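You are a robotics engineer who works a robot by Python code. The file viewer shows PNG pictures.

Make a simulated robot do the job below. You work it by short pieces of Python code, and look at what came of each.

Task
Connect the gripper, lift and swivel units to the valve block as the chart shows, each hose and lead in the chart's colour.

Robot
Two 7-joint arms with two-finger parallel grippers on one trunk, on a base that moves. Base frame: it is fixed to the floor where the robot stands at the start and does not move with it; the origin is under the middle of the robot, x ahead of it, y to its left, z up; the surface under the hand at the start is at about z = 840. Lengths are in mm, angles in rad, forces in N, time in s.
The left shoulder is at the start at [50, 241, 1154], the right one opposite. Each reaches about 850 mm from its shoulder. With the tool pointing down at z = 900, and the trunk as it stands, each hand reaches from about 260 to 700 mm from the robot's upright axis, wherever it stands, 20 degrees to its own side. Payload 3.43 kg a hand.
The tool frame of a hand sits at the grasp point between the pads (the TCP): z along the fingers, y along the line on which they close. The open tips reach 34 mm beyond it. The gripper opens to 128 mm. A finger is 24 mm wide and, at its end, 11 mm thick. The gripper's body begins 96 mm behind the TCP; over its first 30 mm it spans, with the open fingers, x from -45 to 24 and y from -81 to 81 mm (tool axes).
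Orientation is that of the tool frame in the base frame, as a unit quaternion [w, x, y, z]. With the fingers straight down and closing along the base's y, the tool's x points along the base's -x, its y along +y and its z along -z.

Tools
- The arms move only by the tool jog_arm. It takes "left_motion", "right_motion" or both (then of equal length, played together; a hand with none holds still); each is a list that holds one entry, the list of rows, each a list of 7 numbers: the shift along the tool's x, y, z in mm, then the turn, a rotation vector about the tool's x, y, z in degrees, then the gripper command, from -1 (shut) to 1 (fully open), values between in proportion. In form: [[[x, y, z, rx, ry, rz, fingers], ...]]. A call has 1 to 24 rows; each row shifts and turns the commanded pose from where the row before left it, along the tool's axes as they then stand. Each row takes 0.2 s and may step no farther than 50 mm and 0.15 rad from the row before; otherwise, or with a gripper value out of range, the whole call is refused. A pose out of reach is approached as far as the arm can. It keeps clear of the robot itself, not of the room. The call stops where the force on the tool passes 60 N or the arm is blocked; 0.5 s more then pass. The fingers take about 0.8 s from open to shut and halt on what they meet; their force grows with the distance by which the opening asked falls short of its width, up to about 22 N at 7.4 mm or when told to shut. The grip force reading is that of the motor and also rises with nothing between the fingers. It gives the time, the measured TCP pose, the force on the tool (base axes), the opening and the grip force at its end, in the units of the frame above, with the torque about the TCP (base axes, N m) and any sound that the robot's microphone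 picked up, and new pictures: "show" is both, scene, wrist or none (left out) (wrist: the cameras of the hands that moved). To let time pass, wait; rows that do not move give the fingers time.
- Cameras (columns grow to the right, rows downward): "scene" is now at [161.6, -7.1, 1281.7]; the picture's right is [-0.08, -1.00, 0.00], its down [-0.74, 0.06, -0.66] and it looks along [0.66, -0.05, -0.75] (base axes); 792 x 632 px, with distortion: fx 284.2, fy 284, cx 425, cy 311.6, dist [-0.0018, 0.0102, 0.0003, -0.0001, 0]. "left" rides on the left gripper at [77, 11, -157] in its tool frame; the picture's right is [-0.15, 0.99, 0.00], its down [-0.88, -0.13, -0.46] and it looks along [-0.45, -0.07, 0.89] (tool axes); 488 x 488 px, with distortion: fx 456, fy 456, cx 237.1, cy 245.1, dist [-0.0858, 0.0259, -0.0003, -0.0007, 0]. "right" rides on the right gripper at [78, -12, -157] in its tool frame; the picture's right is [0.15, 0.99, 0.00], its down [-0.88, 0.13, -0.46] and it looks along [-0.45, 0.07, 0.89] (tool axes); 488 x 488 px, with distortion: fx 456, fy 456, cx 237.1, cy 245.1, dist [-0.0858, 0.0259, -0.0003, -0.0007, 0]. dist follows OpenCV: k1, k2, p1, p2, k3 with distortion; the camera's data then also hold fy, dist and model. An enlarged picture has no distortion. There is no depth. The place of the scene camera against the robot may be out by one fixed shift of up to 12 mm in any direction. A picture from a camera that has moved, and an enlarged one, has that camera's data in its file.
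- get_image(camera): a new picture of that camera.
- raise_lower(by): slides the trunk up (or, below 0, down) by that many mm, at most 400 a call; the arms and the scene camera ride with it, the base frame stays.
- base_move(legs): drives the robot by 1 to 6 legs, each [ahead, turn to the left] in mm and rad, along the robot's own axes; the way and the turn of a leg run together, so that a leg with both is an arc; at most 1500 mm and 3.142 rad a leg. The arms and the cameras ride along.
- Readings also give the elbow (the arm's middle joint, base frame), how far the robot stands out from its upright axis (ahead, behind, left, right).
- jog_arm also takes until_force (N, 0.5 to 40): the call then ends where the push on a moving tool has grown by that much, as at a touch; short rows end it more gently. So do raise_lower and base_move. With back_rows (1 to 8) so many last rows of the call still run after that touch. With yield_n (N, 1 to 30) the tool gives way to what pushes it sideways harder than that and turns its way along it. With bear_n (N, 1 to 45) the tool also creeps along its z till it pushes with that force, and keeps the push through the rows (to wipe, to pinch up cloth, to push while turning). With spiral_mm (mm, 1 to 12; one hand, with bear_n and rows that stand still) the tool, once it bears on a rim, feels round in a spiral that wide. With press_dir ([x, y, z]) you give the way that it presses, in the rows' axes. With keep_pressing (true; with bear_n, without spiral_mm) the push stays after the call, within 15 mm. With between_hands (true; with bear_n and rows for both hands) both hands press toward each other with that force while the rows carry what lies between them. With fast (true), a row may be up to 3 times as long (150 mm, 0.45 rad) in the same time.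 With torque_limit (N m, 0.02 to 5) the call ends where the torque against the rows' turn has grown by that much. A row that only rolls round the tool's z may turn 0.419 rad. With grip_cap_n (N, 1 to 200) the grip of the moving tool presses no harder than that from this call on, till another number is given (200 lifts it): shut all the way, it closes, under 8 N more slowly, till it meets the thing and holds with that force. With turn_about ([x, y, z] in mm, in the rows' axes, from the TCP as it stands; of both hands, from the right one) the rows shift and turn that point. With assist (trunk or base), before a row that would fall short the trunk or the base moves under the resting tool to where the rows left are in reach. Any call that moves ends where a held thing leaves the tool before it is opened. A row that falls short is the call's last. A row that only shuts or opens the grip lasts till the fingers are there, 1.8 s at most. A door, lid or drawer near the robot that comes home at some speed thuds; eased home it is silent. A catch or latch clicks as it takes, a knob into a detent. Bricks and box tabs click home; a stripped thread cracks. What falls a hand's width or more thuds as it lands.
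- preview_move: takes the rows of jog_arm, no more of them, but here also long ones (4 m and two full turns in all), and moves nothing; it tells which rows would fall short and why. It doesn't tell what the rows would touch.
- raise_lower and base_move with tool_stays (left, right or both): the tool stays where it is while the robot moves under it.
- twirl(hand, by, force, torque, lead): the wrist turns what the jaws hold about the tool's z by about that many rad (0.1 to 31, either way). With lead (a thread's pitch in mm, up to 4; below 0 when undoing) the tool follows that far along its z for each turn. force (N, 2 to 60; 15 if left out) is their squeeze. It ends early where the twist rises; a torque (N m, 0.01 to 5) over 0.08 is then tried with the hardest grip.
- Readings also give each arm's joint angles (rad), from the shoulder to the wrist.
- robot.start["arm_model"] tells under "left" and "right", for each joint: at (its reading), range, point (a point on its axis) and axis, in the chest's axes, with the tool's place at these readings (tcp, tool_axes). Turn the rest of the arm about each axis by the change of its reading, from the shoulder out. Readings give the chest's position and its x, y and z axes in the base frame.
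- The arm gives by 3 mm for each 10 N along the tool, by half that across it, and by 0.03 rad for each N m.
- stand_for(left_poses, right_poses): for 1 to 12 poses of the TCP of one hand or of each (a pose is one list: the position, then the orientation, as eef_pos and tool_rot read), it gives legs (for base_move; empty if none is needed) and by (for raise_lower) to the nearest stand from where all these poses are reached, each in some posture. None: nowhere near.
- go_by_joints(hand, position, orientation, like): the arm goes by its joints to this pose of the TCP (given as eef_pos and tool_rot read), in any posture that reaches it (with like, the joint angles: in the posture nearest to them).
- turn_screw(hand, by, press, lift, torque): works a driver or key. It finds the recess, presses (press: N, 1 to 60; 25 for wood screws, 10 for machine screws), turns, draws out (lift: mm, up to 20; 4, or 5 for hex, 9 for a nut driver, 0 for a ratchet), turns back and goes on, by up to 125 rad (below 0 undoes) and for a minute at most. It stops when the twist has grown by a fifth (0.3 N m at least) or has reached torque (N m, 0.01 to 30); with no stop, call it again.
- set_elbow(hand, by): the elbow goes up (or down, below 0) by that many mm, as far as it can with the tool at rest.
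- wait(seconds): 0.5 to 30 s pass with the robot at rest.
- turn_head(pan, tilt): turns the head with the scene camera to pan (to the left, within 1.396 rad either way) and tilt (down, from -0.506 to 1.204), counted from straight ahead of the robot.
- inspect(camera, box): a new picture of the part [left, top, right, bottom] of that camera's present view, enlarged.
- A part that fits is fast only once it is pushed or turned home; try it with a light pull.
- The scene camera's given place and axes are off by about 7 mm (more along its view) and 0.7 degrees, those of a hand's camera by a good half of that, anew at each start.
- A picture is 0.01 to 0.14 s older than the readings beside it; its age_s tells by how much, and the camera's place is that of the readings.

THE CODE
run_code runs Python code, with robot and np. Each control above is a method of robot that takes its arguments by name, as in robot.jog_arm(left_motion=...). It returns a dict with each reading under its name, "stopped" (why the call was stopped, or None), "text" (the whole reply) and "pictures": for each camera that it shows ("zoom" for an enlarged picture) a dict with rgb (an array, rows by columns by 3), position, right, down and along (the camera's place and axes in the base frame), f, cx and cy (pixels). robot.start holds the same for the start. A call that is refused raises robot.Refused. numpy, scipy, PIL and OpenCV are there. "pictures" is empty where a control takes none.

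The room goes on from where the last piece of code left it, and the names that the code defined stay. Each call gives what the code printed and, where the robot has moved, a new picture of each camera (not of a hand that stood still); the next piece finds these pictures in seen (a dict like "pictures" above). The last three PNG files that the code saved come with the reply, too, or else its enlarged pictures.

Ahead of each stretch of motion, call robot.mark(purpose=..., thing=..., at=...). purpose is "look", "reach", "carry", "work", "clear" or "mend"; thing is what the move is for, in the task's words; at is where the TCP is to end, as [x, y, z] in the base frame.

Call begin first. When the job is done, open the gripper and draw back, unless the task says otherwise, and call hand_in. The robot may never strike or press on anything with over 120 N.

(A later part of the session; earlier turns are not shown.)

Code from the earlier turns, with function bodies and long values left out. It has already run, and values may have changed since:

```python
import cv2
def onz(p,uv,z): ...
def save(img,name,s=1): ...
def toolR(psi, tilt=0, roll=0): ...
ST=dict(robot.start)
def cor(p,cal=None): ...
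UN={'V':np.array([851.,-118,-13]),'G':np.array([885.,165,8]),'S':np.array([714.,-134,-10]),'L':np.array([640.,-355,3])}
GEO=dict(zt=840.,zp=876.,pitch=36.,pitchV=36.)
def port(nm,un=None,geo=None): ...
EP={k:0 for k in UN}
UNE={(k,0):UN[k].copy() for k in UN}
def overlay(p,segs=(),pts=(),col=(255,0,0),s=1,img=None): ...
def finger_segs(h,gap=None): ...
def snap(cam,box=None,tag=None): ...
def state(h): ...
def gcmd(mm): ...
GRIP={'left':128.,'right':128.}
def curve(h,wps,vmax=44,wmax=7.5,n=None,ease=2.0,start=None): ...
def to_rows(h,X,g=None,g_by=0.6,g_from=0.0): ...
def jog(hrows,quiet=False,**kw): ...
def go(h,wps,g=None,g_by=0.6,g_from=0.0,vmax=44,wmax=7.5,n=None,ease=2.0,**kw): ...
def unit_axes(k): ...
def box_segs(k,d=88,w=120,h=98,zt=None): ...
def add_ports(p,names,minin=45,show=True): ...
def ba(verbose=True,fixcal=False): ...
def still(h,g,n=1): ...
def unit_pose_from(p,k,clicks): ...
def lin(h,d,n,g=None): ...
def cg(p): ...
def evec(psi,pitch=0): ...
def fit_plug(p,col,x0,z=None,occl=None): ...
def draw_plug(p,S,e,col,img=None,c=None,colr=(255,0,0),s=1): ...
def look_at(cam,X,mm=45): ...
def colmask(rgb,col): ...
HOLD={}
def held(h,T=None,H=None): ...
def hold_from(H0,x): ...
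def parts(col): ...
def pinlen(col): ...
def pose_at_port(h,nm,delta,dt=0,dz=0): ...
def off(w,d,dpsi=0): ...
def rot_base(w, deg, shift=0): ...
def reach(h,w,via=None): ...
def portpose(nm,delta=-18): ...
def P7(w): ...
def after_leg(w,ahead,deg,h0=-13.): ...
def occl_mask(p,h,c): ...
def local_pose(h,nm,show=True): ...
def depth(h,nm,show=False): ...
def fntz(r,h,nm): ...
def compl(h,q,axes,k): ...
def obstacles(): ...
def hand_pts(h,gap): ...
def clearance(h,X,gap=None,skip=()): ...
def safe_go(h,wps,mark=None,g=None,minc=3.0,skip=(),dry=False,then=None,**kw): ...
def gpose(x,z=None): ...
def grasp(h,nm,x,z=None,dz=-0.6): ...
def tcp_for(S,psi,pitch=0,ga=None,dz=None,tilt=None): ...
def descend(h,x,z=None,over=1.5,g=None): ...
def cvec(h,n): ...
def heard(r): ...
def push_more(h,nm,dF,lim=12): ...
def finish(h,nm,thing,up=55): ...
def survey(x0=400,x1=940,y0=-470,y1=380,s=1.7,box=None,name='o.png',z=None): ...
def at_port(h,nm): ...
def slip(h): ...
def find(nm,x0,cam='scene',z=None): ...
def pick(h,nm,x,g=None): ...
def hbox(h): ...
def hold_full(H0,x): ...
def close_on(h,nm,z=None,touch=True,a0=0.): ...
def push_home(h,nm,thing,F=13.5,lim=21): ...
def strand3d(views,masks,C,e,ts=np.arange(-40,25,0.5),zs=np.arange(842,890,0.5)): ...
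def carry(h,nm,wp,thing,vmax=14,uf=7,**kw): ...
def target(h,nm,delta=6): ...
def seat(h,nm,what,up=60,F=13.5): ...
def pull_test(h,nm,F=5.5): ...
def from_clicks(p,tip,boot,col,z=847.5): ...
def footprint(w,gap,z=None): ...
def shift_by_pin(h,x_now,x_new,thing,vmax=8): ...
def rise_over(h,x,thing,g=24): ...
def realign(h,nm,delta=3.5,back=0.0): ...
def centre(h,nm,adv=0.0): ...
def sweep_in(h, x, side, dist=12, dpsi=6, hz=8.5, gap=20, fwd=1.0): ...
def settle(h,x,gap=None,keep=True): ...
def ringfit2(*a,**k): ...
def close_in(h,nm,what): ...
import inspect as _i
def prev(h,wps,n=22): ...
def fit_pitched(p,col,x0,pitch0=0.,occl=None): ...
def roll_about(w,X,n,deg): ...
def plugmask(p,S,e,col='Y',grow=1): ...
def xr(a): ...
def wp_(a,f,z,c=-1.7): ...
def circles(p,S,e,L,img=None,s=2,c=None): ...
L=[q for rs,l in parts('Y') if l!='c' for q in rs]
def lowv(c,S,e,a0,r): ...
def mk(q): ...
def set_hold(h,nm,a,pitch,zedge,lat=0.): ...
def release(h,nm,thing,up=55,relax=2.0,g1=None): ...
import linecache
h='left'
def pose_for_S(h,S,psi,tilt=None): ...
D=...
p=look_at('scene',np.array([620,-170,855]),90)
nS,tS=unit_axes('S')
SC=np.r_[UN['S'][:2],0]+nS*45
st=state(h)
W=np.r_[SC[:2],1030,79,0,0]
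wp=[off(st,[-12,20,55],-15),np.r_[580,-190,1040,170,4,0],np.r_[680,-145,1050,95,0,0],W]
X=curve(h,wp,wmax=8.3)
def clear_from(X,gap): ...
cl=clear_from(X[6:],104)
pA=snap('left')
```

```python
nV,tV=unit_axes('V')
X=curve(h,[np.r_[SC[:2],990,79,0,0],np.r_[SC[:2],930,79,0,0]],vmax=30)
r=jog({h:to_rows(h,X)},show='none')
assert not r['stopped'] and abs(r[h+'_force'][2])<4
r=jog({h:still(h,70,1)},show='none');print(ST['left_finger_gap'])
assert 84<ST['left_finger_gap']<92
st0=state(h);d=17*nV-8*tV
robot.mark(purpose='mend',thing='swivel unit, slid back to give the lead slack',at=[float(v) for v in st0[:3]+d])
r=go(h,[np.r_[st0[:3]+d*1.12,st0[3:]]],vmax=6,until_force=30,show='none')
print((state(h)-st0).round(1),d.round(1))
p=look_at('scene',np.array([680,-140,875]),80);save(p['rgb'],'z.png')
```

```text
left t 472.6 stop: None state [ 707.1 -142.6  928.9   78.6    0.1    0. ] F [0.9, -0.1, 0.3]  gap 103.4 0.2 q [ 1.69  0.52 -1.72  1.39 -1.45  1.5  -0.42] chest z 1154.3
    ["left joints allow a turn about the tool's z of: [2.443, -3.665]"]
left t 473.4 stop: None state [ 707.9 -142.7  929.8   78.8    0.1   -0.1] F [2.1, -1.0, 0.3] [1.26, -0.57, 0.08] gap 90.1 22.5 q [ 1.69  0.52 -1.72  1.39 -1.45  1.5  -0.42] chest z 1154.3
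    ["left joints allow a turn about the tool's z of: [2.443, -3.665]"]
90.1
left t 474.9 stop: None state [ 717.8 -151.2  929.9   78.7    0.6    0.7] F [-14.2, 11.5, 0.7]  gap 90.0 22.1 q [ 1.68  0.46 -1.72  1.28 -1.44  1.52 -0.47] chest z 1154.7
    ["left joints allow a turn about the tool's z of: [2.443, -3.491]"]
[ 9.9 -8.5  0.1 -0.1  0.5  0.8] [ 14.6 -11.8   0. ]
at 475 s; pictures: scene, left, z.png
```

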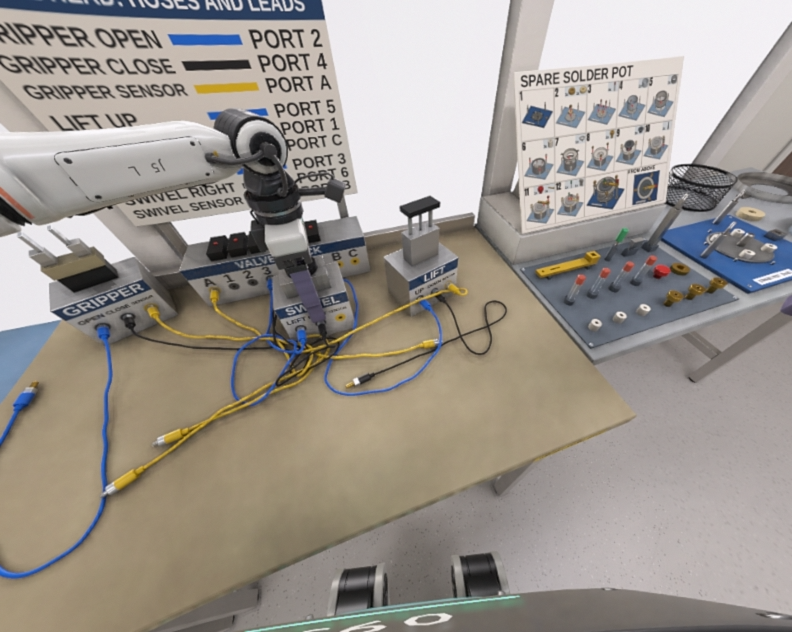

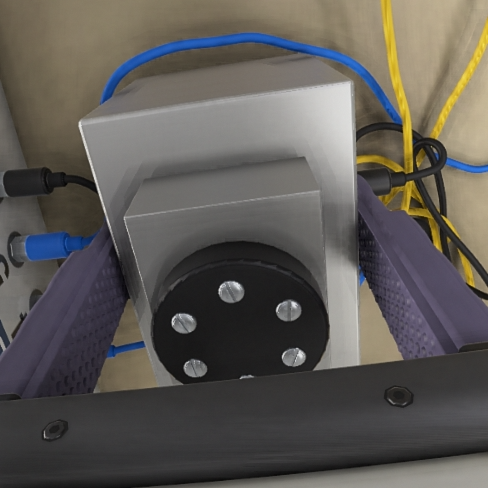

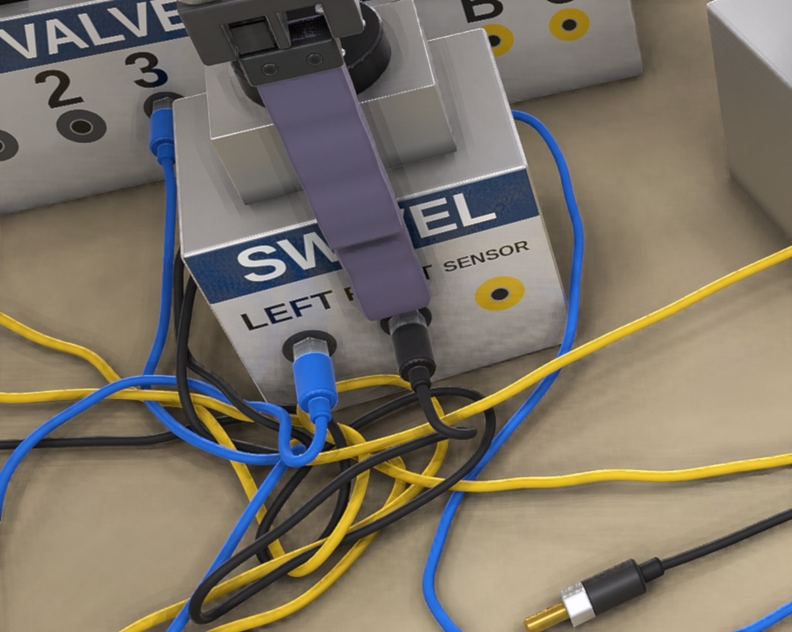

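```python
rem=st0[:3]+d-state(h)[:3];rem[2]=0
r=jog({h:lin(h,rem*1.1,2)+still(h,70,1)},show='none');print((state(h)-st0).round(1))
F=np.array(r[h+'_force']);u=-d/np.linalg.norm(d)
robot.mark(purpose='clear',thing='swivel unit',at=[float(v) for v in state(h)[:3]+[0,0,100]])
r=jog({h:lin(h,u*6.0,1,g=99)+still(h,104,2)+lin(h,[0,0,25],1,g=104)+lin(h,[0,0,78],2,g=104)},show='none')
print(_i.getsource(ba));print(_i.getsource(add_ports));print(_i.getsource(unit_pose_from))
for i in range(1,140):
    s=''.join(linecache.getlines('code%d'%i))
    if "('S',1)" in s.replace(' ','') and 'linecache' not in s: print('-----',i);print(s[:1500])
```

```text
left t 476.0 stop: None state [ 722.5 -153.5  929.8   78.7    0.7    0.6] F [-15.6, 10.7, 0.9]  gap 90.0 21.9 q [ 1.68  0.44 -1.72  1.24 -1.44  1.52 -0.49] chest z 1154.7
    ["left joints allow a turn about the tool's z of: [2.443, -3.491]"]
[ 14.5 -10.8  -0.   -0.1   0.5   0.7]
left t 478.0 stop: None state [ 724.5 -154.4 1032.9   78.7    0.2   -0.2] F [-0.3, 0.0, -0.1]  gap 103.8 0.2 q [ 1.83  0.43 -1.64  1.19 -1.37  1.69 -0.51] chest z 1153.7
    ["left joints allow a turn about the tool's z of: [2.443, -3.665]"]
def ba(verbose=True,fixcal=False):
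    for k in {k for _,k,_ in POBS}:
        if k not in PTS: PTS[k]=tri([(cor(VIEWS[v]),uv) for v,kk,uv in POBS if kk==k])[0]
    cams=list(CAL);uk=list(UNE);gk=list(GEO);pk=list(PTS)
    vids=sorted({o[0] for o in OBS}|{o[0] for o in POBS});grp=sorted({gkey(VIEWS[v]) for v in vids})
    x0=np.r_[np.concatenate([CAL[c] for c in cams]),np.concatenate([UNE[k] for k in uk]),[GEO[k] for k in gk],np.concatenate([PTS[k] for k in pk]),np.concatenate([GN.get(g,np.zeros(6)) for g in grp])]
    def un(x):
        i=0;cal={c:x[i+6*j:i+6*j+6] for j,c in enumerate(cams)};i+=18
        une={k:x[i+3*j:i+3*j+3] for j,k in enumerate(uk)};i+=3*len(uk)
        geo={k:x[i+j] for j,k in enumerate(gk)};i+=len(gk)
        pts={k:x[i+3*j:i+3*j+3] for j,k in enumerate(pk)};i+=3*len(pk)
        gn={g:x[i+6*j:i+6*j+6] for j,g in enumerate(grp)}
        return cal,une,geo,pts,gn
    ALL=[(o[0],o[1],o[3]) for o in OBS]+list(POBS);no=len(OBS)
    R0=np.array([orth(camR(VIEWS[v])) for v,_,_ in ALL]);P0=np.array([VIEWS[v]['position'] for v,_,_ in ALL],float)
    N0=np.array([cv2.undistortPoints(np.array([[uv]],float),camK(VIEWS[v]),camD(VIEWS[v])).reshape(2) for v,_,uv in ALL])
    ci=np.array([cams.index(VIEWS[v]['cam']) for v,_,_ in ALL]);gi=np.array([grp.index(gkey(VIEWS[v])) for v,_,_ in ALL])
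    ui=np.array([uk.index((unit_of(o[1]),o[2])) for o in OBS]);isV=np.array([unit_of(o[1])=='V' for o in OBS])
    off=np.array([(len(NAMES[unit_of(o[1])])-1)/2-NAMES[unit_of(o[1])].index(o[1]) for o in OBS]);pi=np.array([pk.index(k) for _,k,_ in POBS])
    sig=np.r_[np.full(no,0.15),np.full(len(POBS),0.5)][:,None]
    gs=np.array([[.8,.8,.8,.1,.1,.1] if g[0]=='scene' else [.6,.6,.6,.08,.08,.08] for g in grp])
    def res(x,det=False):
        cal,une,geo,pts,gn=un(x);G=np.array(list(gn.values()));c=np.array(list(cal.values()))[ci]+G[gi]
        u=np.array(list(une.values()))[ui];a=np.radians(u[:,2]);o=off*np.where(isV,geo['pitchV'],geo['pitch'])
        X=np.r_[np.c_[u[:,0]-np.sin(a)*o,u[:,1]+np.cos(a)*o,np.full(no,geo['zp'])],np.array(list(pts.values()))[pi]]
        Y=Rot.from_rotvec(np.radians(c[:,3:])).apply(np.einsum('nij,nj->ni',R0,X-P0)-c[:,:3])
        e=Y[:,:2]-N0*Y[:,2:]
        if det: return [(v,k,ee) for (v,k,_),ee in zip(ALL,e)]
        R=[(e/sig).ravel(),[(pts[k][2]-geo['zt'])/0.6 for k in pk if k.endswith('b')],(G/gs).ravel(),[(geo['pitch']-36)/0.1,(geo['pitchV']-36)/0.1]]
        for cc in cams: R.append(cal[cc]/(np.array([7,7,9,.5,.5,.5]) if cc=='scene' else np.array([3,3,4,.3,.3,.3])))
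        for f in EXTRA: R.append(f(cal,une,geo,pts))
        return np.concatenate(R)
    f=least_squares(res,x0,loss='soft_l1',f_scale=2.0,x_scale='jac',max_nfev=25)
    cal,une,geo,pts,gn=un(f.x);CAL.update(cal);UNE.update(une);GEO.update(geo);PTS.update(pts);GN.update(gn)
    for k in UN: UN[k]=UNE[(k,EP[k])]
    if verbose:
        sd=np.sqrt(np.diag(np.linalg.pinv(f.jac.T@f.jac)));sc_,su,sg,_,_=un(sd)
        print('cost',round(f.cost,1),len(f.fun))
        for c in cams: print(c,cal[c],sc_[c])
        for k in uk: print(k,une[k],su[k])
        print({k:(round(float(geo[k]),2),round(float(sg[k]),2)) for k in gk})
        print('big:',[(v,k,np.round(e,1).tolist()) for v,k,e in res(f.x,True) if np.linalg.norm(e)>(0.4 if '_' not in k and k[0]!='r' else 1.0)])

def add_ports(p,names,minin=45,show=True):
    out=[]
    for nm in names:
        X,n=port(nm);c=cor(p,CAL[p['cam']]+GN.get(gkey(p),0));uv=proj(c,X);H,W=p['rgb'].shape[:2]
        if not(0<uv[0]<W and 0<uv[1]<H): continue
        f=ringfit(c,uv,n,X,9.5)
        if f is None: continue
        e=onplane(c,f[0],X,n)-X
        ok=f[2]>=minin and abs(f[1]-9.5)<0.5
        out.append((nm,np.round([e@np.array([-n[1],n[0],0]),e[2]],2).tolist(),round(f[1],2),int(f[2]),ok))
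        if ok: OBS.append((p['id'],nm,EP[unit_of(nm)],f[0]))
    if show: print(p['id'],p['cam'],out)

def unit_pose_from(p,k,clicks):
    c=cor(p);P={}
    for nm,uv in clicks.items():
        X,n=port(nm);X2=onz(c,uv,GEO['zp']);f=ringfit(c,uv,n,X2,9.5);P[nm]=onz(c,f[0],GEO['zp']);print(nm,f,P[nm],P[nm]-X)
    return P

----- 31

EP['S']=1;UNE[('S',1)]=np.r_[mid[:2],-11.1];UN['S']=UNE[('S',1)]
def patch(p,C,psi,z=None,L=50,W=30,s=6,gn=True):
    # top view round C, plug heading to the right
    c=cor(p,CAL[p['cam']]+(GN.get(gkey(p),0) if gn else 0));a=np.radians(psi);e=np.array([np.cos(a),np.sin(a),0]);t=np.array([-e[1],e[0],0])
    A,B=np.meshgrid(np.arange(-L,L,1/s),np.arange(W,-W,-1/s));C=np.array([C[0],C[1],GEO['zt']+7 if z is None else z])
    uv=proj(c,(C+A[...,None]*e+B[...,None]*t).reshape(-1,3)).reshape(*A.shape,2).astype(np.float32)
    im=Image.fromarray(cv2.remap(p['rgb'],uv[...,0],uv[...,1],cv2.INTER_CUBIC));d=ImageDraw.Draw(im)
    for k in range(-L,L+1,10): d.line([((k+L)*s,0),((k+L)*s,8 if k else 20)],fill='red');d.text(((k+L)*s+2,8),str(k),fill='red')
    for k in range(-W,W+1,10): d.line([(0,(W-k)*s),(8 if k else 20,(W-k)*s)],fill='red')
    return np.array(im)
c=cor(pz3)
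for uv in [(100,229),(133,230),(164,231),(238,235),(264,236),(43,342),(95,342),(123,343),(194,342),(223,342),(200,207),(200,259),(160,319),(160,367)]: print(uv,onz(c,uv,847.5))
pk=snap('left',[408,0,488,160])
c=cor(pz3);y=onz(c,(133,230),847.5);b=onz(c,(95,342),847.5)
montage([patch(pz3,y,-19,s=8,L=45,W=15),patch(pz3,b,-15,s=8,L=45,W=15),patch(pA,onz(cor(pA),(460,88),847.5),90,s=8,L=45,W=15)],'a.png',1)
at 478 s; pictures: scene, left
```

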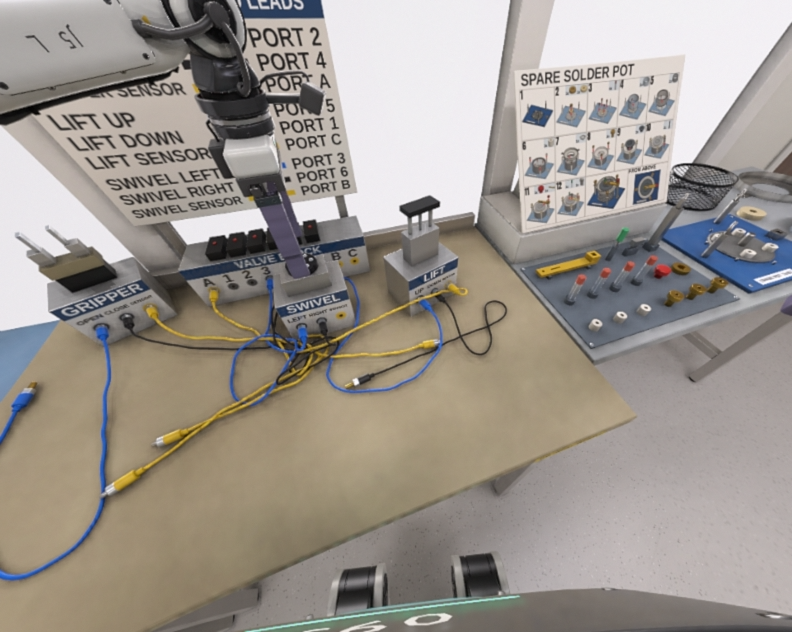

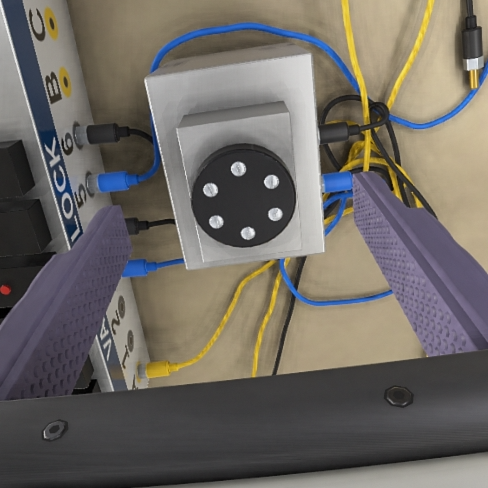

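```python
Sold=UN['S'].copy()
EP['S']=2;UNE[('S',2)]=Sold+[14.3,-10.7,0];UN['S']=UNE[('S',2)]
pB_=snap('left')
def corner_fit(p,guess):
    g=cv2.cvtColor(p['rgb'],cv2.COLOR_RGB2GRAY).astype(np.float32);return g
# screw heads on the disc in both pictures
def screws(p,S):
    c=cor(p);out=[]
    g=cv2.cvtColor(p['rgb'],cv2.COLOR_RGB2GRAY).astype(float)
    for uv in[(238,169),(271,182),(274,214),(247,233),(215,221),(209,190)]:
        w=g[uv[1]-10:uv[1]+11,uv[0]-10:uv[0]+11]>90;yy,xx=np.nonzero(w);out.append(onz(c,(uv[0]-10+xx.mean(),uv[1]-10+yy.mean()),990)[:2])
    return np.array(out)
a_,b_=screws(pA,0),screws(pB_,0);print((b_-a_).mean(0))
A0,B0=a_-a_.mean(0),b_-b_.mean(0);print('rot',np.degrees(np.arctan2((A0[:,0]*B0[:,1]-A0[:,1]*B0[:,0]).sum(),(A0*B0).sum())))
p=look_at('scene',port('SS')[0],40);X_,n_=port('SS');f=ringfit2(cg(p),p['rgb'],X_,n_,np.zeros(p['rgb'].shape[:2],bool));print(f[0]-X_,f[2])
save(overlay(cor(pB_),box_segs('S',d=90,h=100),s=2),'a.png')
p=look_at('scene',np.array([560,-290,850]),60);save(p['rgb'],'z.png');pz=p
```

```text
[ 13.713 -10.208]
rot -0.24230457213053946
[-0.196 -1.004 -1.613] 120
at 478 s; pictures: a.png, z.png
```

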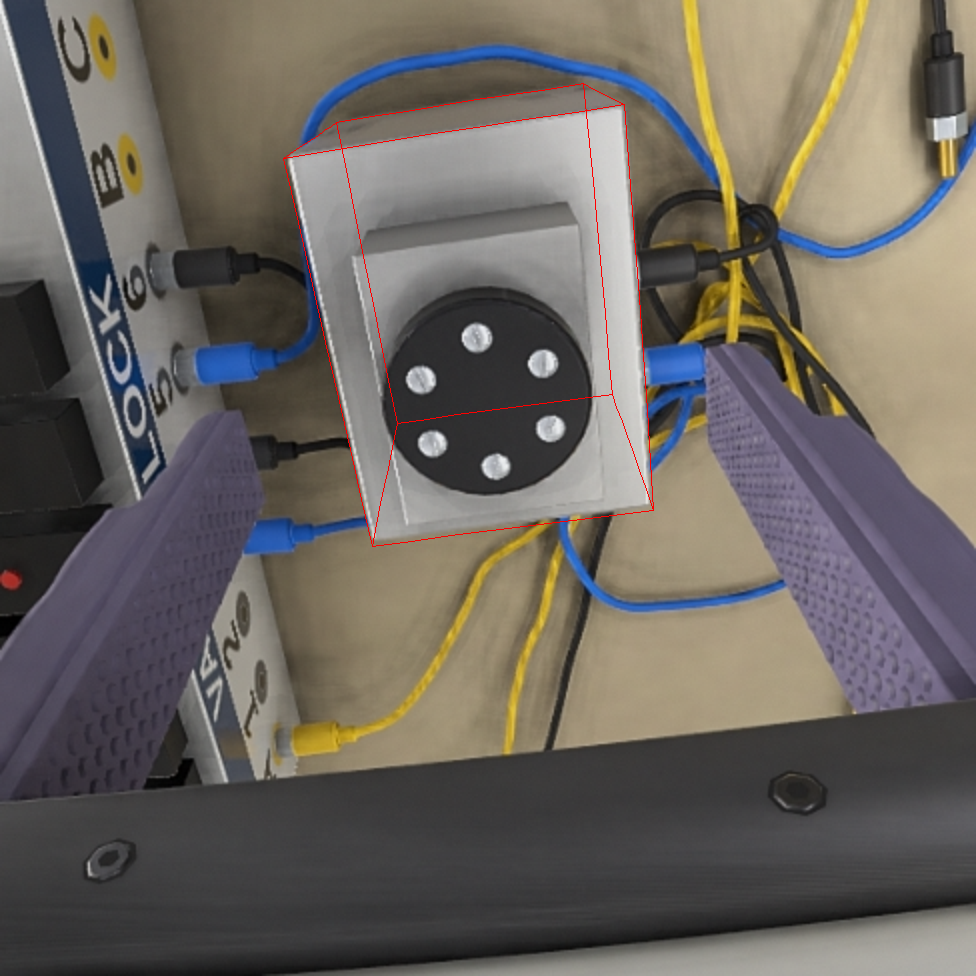

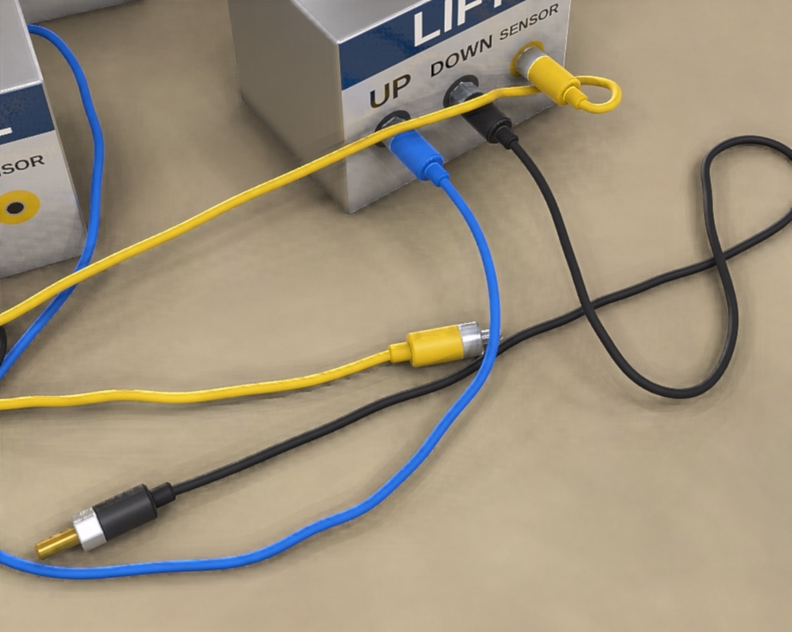

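```python
UNE[('S',2)]=Sold+[13.7,-10.3,-0.2];UN['S']=UNE[('S',2)];print(UN['S'],np.linalg.norm(UN['S'][:2]-UNE[('S',0)][:2]))
x0=from_clicks(pz,(500,334),(390,353),'Y');xb,f=fit_plug(pz,'Y',x0);print(x0.round(1),xb.round(1))
c=cg(pz)
for uv,z in[((300,438),842.6),((400,398),842.6),((470,372),842.6),((540,328),842.6),((430,445),842.6),((480,375),847),((496,320),852)]: print(uv,onz(c,uv,z).round(1))
for psi in(-108,-104,-100,-96,-92):
    G=gpose(np.r_[xb[:2],psi]);G0=np.r_[G[:3],psi,0,0]
    print(psi,prev('left',[np.r_[660,-170,1045,50,0,0],np.r_[560,-250,1020,-40,0,0],off(G0,[0,0,60],5),off(G0,[0,0,10]),off(G,[18,0,0])],n=24)[:150])
```

```text
[ 678.043 -143.784  -11.239] 30.755381137106244
[ 536.1 -310.9 -111.4] [ 536.1 -310.4 -110.6]
(300, 438) [ 537.8 -231.2  842.6]
(400, 398) [ 532.2 -271.9  842.6]
(470, 372) [ 527.4 -301.   842.6]
(540, 328) [ 529.4 -336.2  842.6]
(430, 445) [ 508.7 -270.1  842.6]
(480, 375) [ 521.7 -301.6  847. ]
(496, 320) [ 536.8 -319.5  852. ]
-108 left hand would fall short: row 22, 23, 24 (row 22: joint 7 at its end (1 is at the shoulder); short by 19.0 mm and 0.14 rad; another posture of the a
-104 left hand would fall short: row 22, 23, 24 (row 22: joint 7 at its end (1 is at the shoulder); short by 10.0 mm and 0.07 rad; another posture of the a
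-100 left hand would fall short: row 23, 24 (row 23: joint 7 at its end (1 is at the shoulder); short by 37.0 mm and 0.105 rad; another posture of the arm 
-96 left hand would fall short: row 24 (row 24: joint 7 at its end (1 is at the shoulder); short by 10.0 mm and 0.052 rad; another posture of the arm reac
-92 every row is in reach
at 478 s; pictures: scene
```

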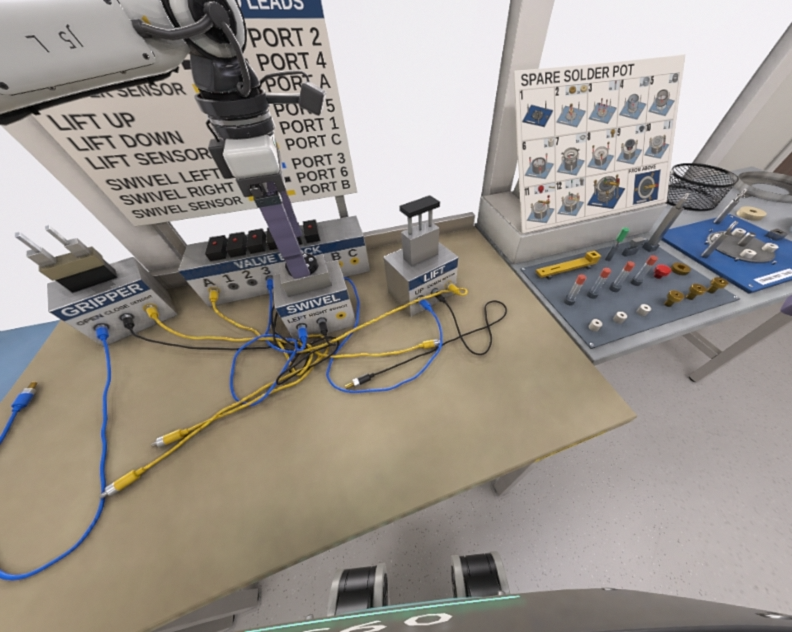

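```python
W0=np.r_[543.5,-293,885,-90,0,0];st=state(h)
wp=[off(st,[-45,-10,8],-15),np.r_[570,-240,1030,-40,0,0],off(W0,[0,5,75],5),off(W0,[0,0,22])]
X=curve(h,wp);print(clear_from(X[:8],104),clear_from(X[8:],60),clear_from(X[14:],29))
print(robot.preview_move(left_motion=[to_rows(h,np.r_[X[:22],[W0,off(W0,[20,-2,0])]],29)])['text'],len(X))
robot.mark(purpose='reach',thing='yellow lead plug for port C',at=[560.,-293.,876.])
r=go(h,wp,29,show='none')
x,im=find('Y3b',xb,'left')
ph=look_at('left',np.array([542,-295,848.]),45)
save(np.concatenate([draw_plug(ph,np.r_[x[:2],847.5],evec(x[2]),'Y'),overlay(ph,footprint(W0,29,z=849))],1),'z.png')
```

```text
{'Sdisc': (16.0, 1)} {'plugLU': (18.0, 15)} {'plugLU': (26.9, 9)}
every row is in reach 24
left t 483.3 stop: None state [ 540.1 -292.2  906.5  -90.    -0.1   -0.1] F [-0.5, -0.1, -0.1]  gap 29.1 0.0 q [ 1.57  0.05 -1.61  1.34 -1.56  1.53 -2.92] chest z 1152.0
    ["left joints allow a turn about the tool's z of: [0.0, -5.934]"]
Y3b left [ 537.8 -311.1 -110.6] -328
at 483 s; pictures: scene, left, z.png
```

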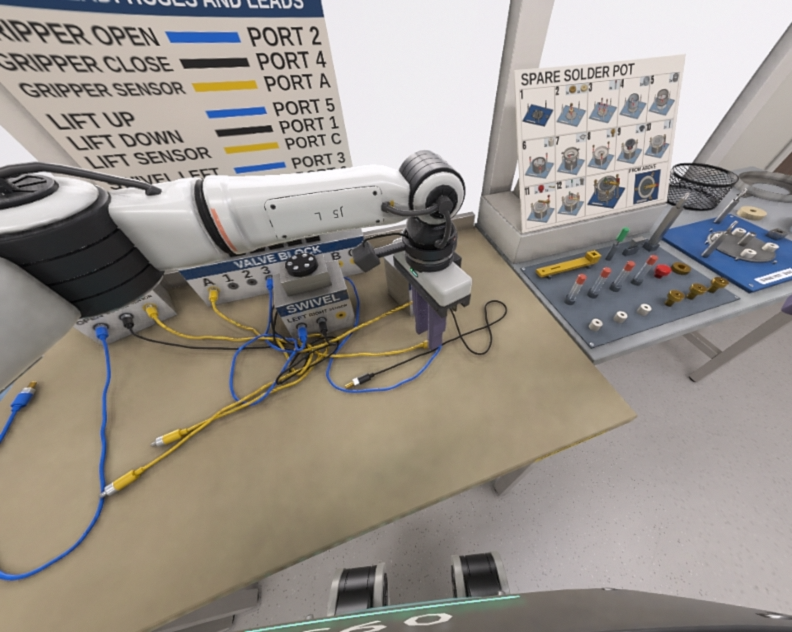

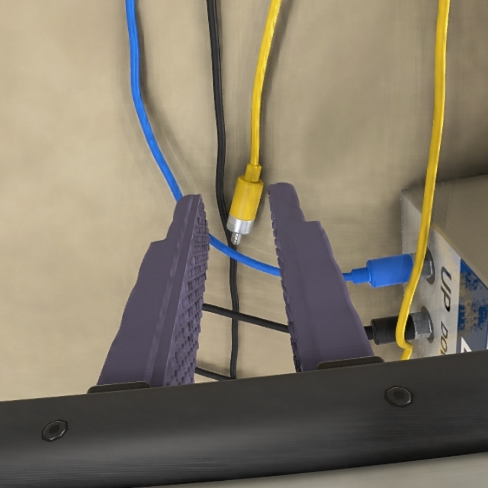

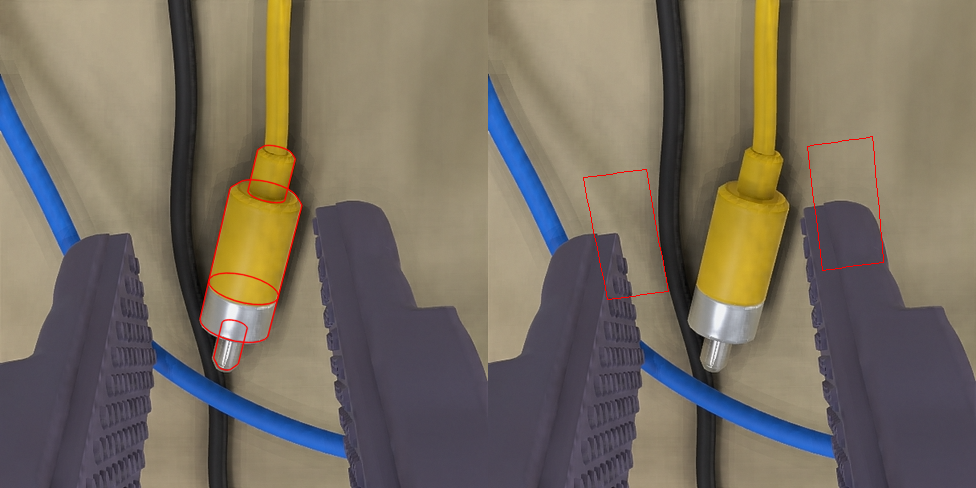

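```python
z1=GEO['zt']+9.5+34
X=np.array([[544.5,-294,z1+10,-90,0,0],[545,-294.5,z1+1,-90,0,0],[548,-294.5,z1,-90,0,0],[553,-295,z1,-90,0,0],[558,-295,z1-0.5,-90,0,0],[562,-295.5,z1-1,-90,1,0],[564.5,-295,z1-1.5,-90,2,0]],float)
r=jog({h:to_rows(h,X,20.5,0.95,0.3)+still(h,20.5,1)},show='none',until_force=6)
x,im=find('Y3b',np.array([561,-313,-95.]),'left')
ph=look_at('left',np.array([560,-295,848.]),45)
save(np.concatenate([draw_plug(ph,np.r_[x[:2],847.5],evec(x[2]),'Y'),overlay(ph,footprint(gpose(np.r_[x[:2],-90]),20.5,z=842))],1),'z.png')
```

```text
left t 485.7 stop: stopped in row 7 (left hand): the force on the tool changed by as much as was asked; the commanded pose now lies on the row's line, as far along as the tool got state [ 560.1 -296.1  886.6  -90.     0.7   -0.4] F [-0.4, 0.7, 3.7]  gap 20.8 1.0 q [ 1.54  0.05 -1.62  1.27 -1.58  1.49 -3.  ] chest z 1152.0
    ["left joints allow a turn about the tool's z of: [0.0, -5.934]", "stopped in row 7 (left hand): the force on the tool changed by as much as was asked; the commanded pose now lies on the row's line, as far along as the tool got"]
Y3b left [ 550.8 -315.4 -110.3] -307
at 486 s; pictures: scene, left, z.png
```

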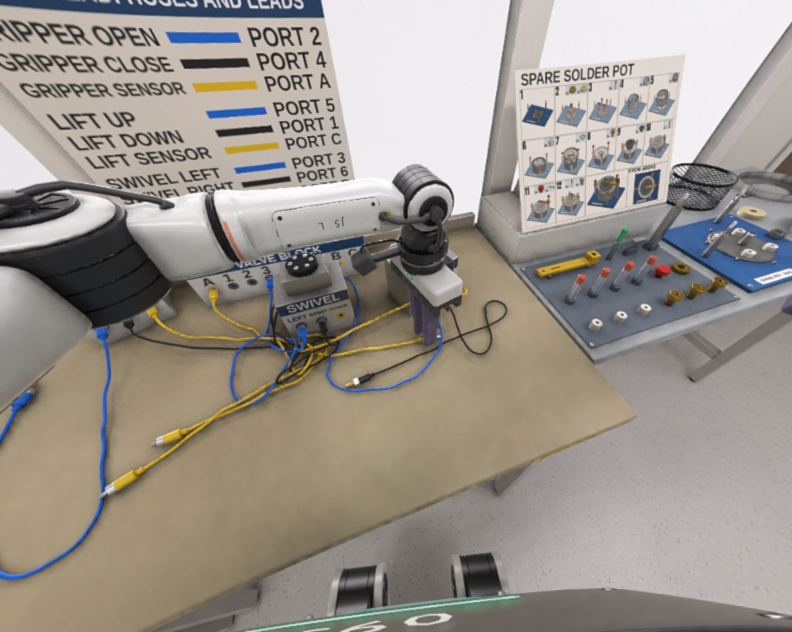

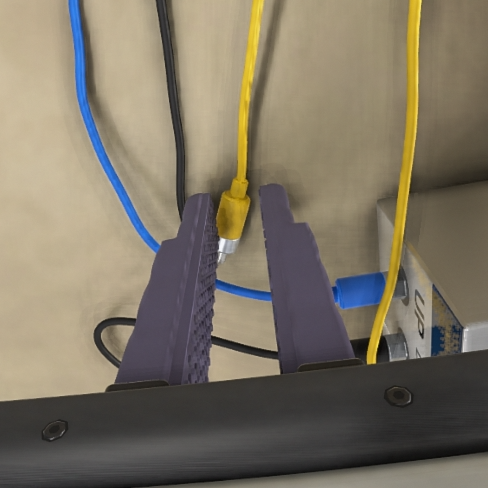

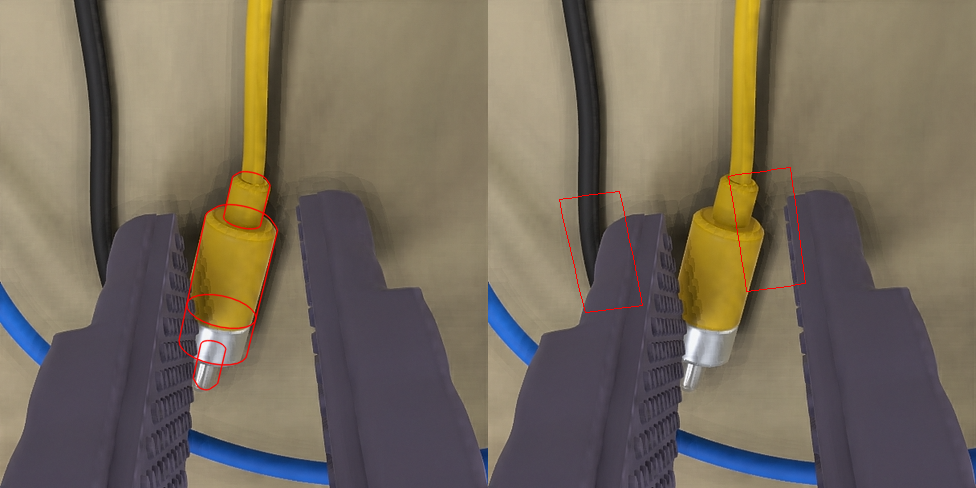

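```python
c=cg(ph);print([onz(c,uv,842.6).round(1) for uv in[(97,120),(99,200),(103,260)]])
zt=GEO['zt']+34
Xg=[([560,-295.5,888.3,-90,0.7,0],27),([558.8,-292,887.5,-90,0.7,0],27),([558.5,-290.5,884,-90,1,0],27),([559,-290.5,zt+5.5,-90,1,0],27),([562,-290.5,zt+4.8,-90,2,0],24),([564.5,-291,zt+3.5,-90,4,0],20),([565,-292,zt+3,-90,6,0],18.5),([565,-293,zt+3,-90,7,0],18.5)]
rows=to_rows(h,np.array([x for x,g in Xg],float))
for r_,(x_,g_) in zip(rows,Xg): r_[6]=gcmd(g_)
robot.mark(purpose='mend',thing='yellow lead plug for port C',at=[565.,-293.,878.])
r=jog({h:rows+still(h,18.5,1)},show='none',until_force=10)
x,im=find('Y3b',np.array([563,-316,-96.]),'left')
ph=look_at('left',np.array([562,-298,848.]),45)
save(np.concatenate([draw_plug(ph,np.r_[x[:2],847.5],evec(x[2]),'Y'),overlay(ph,footprint(gpose(np.r_[x[:2],-90]),18.5,z=842))],1),'z.png')
```

```text
[array([ 536.6, -269. ,  842.6]), array([ 533.9, -284.2,  842.6]), array([ 532.2, -296.3,  842.6])]
left t 488.2 stop: None state [ 565.5 -293.5  878.4  -89.9    7.1    0.3] F [-0.1, 2.3, 5.5]  gap 22.9 0.0 q [ 1.51  0.15 -1.62  1.4  -1.65  1.38 -2.96] chest z 1152.8
    ["left joints allow a turn about the tool's z of: [0.0, -6.283]"]
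Y3b left [ 556.9 -320.9 -112.4] -304
at 488 s; pictures: scene, left, z.png
```

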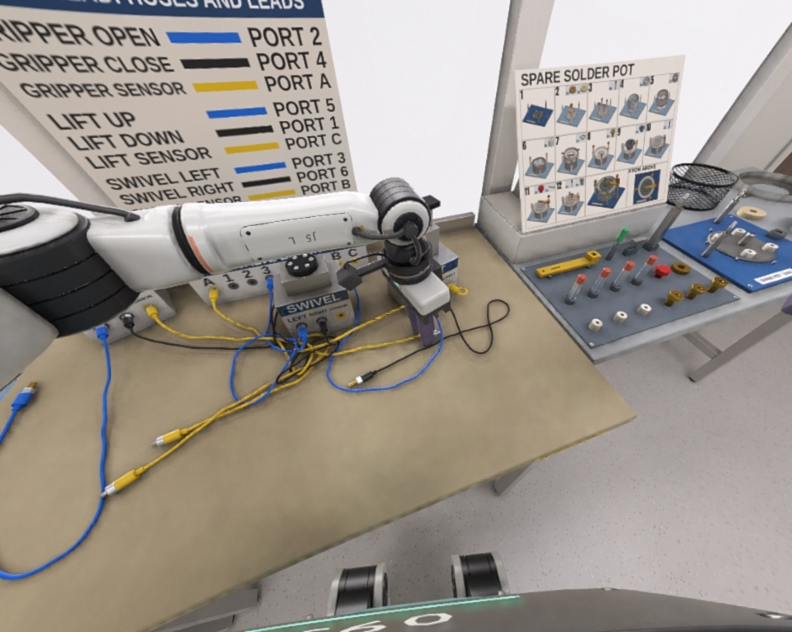

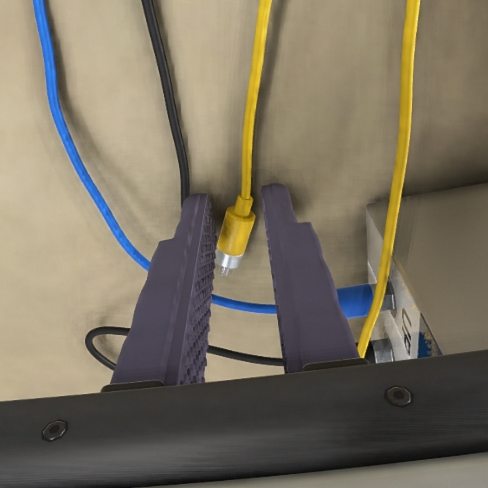

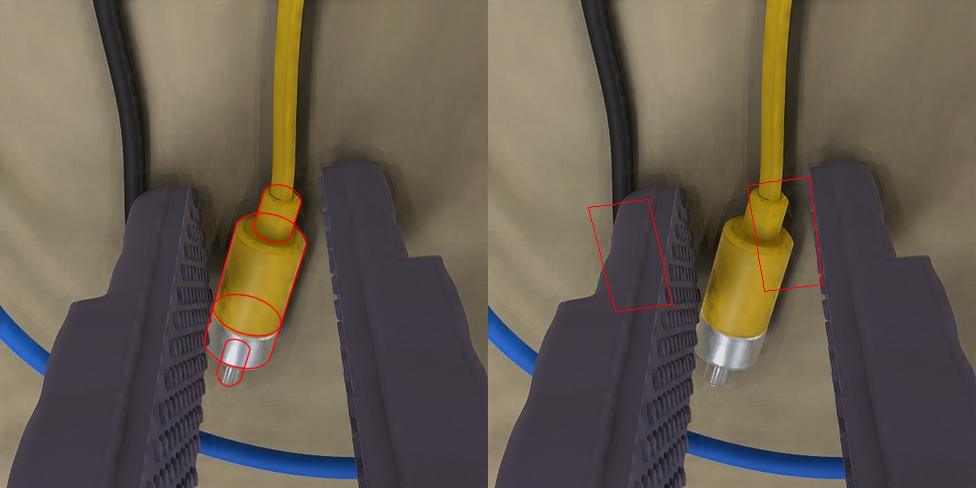

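```python
Xg=[([565.5,-294,882.2,-89,7,0],23),([567.5,-296,882.2,-89,7,0],20),([570,-298,882,-89,7,0],16.5),([573,-299.5,882,-89,7,0],16.5),([574,-300.5,882,-89,7,0],16.5)]
rows=to_rows(h,np.array([x for x,g in Xg],float))
for r_,(x_,g_) in zip(rows,Xg): r_[6]=gcmd(g_)
GRIP[h]=16.5
r=jog({h:rows+still(h,16.5,2)},show='none')
x,im=find('Y3b',np.array([572,-324,-94.]),'left')
ph=look_at('left',np.array([566,-302,848.]),45)
save(np.concatenate([draw_plug(ph,np.r_[x[:2],847.5],evec(x[2]),'Y'),overlay(ph,footprint(gpose(np.r_[x[:2],-89]),16.5,z=842))],1),'z.png')
```

```text
left t 489.7 stop: None state [ 574.6 -301.2  879.5  -89.1    7.4    0.1] F [0.7, 0.3, 0.3] [-0.12, -0.14, 0.09] gap 16.9 0.3 q [ 1.51  0.13 -1.61  1.35 -1.64  1.38 -2.98] chest z 1152.5
    ["left joints allow a turn about the tool's z of: [0.0, -5.934]"]
Y3b left [ 571.5 -325.9 -101.4] -314
at 490 s; pictures: scene, left, z.png
```

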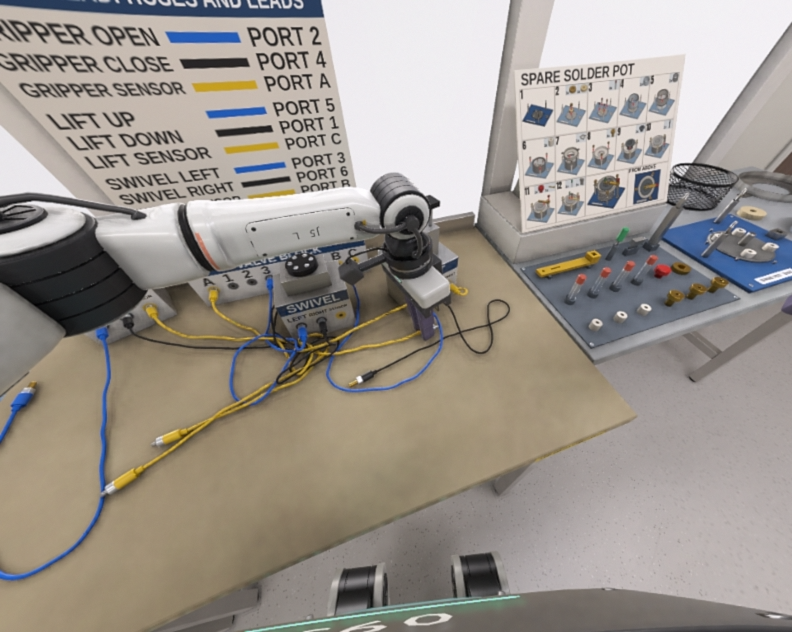

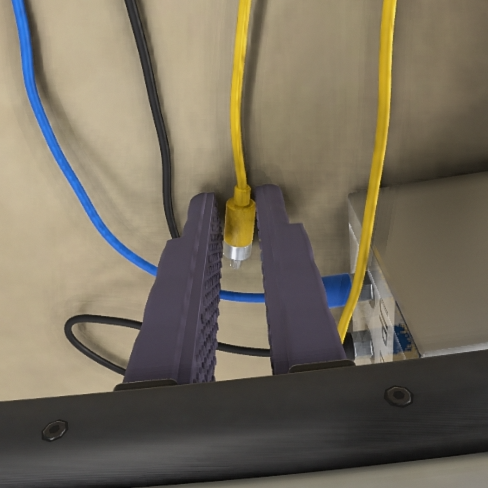

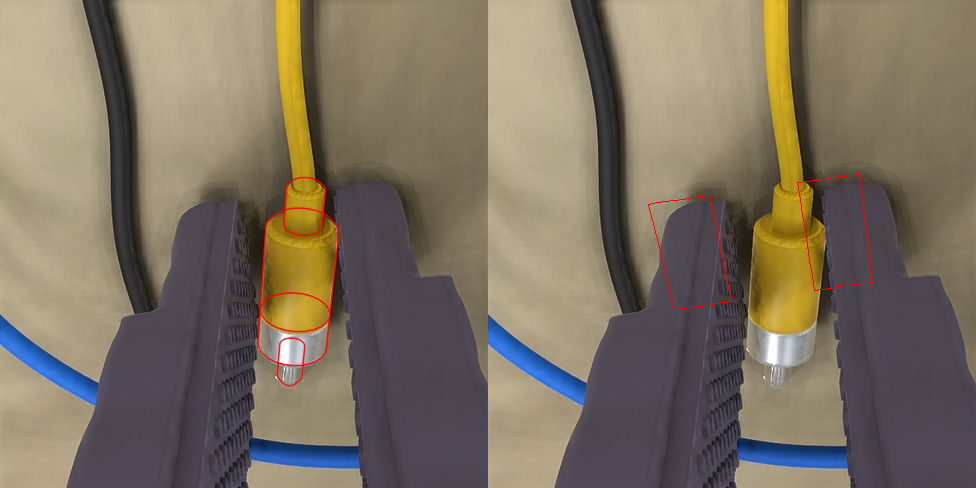

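```python
tch=settle(h,np.r_[x[:2]+[2,0.5],-89])
im2=close_on(h,'Y3b',touch=tch)
print(ST['left_finger_gap'])
pH=HOLD[h]['ref'];save(circles(pH,*held(h,pH['T']),L,c=cor(pH)),'z.png')
T,n,st=target(h,'C');print(T.round(1))
p=look_at('scene',np.array([640,-200,855]),100);save(p['rgb'],'s.png')
```

```text
left t 490.9 stop: None state [ 573.  -303.6  875.2  -89.1    7.4   -0. ] F [-0.6, 0.5, 2.9] [-0.5, 0.54, 2.79] gap 16.9 0.5 q [ 1.5   0.12 -1.62  1.34 -1.64  1.37 -2.98] chest z 1152.6
    ["left joints allow a turn about the tool's z of: [0.0, -6.283]"]
 off [-1.7  0.3 -0.7  0.  -0.  -0.1]
left t 492.2 stop: None state [ 573.  -303.4  875.6  -89.2    7.2   -0.2] F [-1.4, 1.3, 2.7] [-0.97, 0.71, 2.92] gap 12.7 20.5 q [ 1.5   0.12 -1.62  1.33 -1.64  1.38 -2.99] chest z 1152.5
    ["left joints allow a turn about the tool's z of: [0.0, -6.283]"]
hold S [-17.6   0.3  30.8] x [0.22 0.32 0.  ]
12.7
[ 774.4 -260.   909.3  -13.8    7.2    0. ]
at 492 s; pictures: scene, left, z.png, s.png
```

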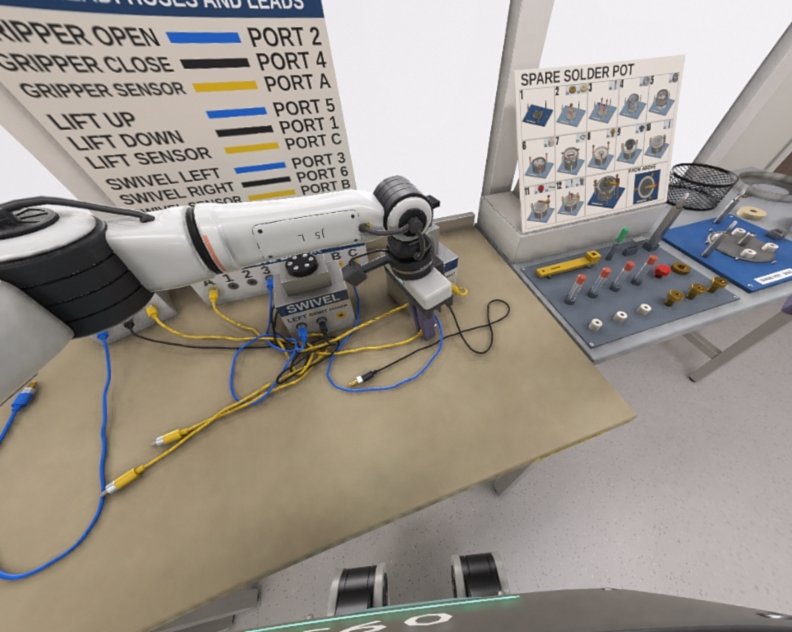

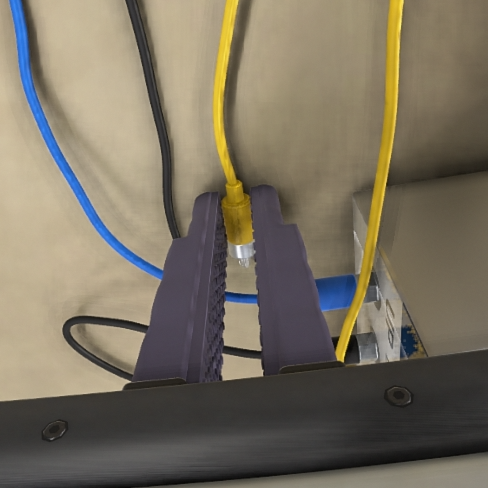

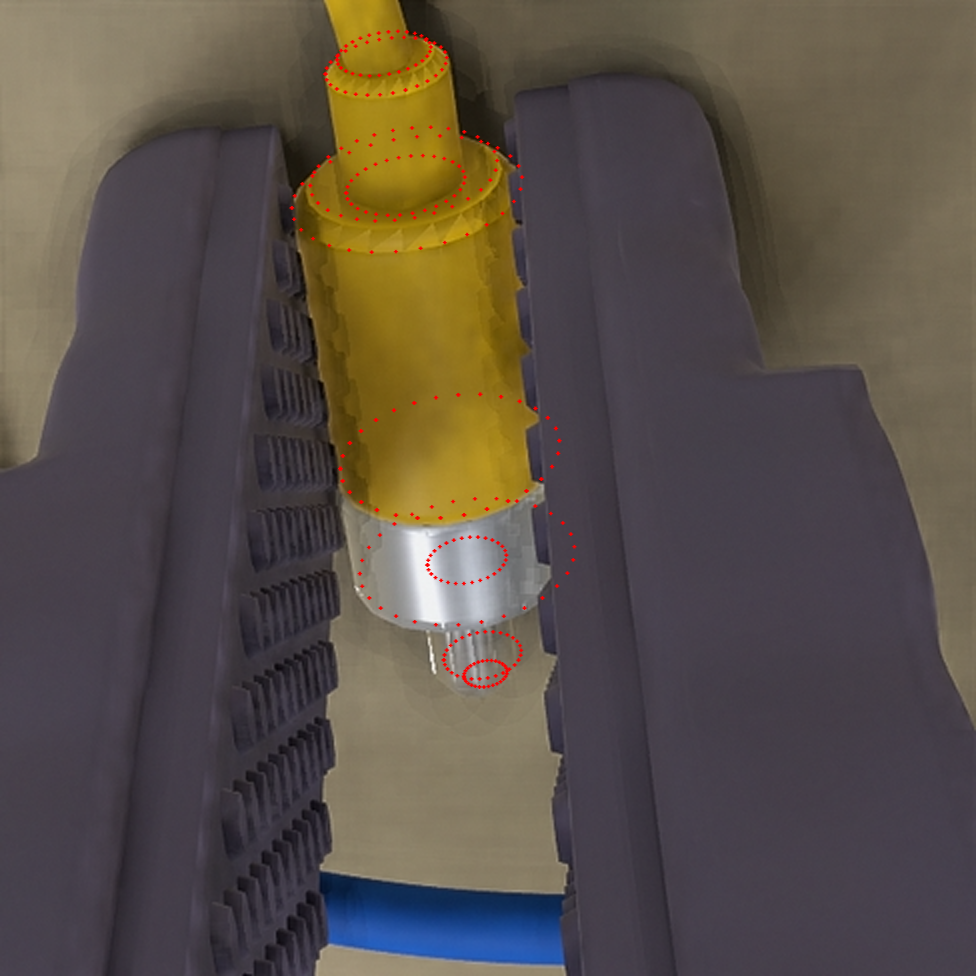

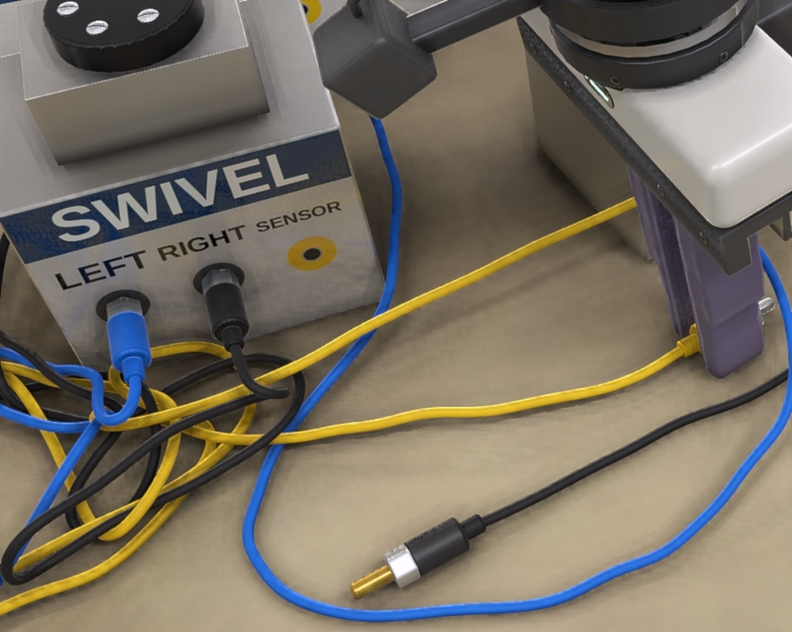

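```python
H=HOLD[h];H2=hold_from(H,[0.4,-0.15,0]);H2['name']='Y3b';H2['ref']=H['ref'];HOLD[h]=H2
T,n,st=target(h,'C')
wp=[off(st,[0,16,5],1),off(st,[2,34,32],8),np.r_[600,-252,950,-45,8,0],np.r_[670,-250,968,-16,8,0],np.r_[735,-254,955,-14,8,0],off(T,-n*12+[0,0,4]),T]
r=carry(h,'C',wp,'yellow lead plug to port C',vmax=12,uf=9)
p=look_at('scene',np.array([660,-160,855]),100);save(p['rgb'],'s.png')
```

```text
26 rows; every row is in reach ; clearance {'V': (6.0, 26), 'plugLU': (8.4, 1), 'S': (12.1, 24), 'Lup': (15.3, 18), 'Sdisc': (21.6, 25), 'L': (24.5, 9)}
left t 503.5 stop: None state [ 759.7 -256.2  918.1  -13.8    8.    -0.1] F [-1.5, -0.8, -0.7]  gap 12.7 19.8 q [ 1.58  0.11 -1.6   0.79 -1.66  1.48 -2.2 ] chest z 1152.5
    ["left joints allow a turn about the tool's z of: [0.698, -5.236]"]
left t 504.7 stop: None state [ 773.3 -258.6  909.4  -13.8    6.8   -0.2] F [-2.7, 2.1, -0.4]  gap 12.7 20.2 q [ 1.56  0.03 -1.59  0.59 -1.64  1.47 -2.32] chest z 1152.5
    ["left joints allow a turn about the tool's z of: [0.698, -5.236]"]
rings [('B', [0.22, 0.64], 80), ('C', [-0.06, 0.61], 48)] corr ntz [ 0.4  -0.06 -1.01] cost 1.0 
 tip-port (n,t,z) [-7.08  0.46  0.69] axis t,z deg [-0.01 -0.42]
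 slip [(-0.11, 0.11, 0.68), (-1.33, -0.11, 0.77)] err [-6.08  0.46 -0.11]
at 505 s; pictures: scene, left, a.png, s.png
```

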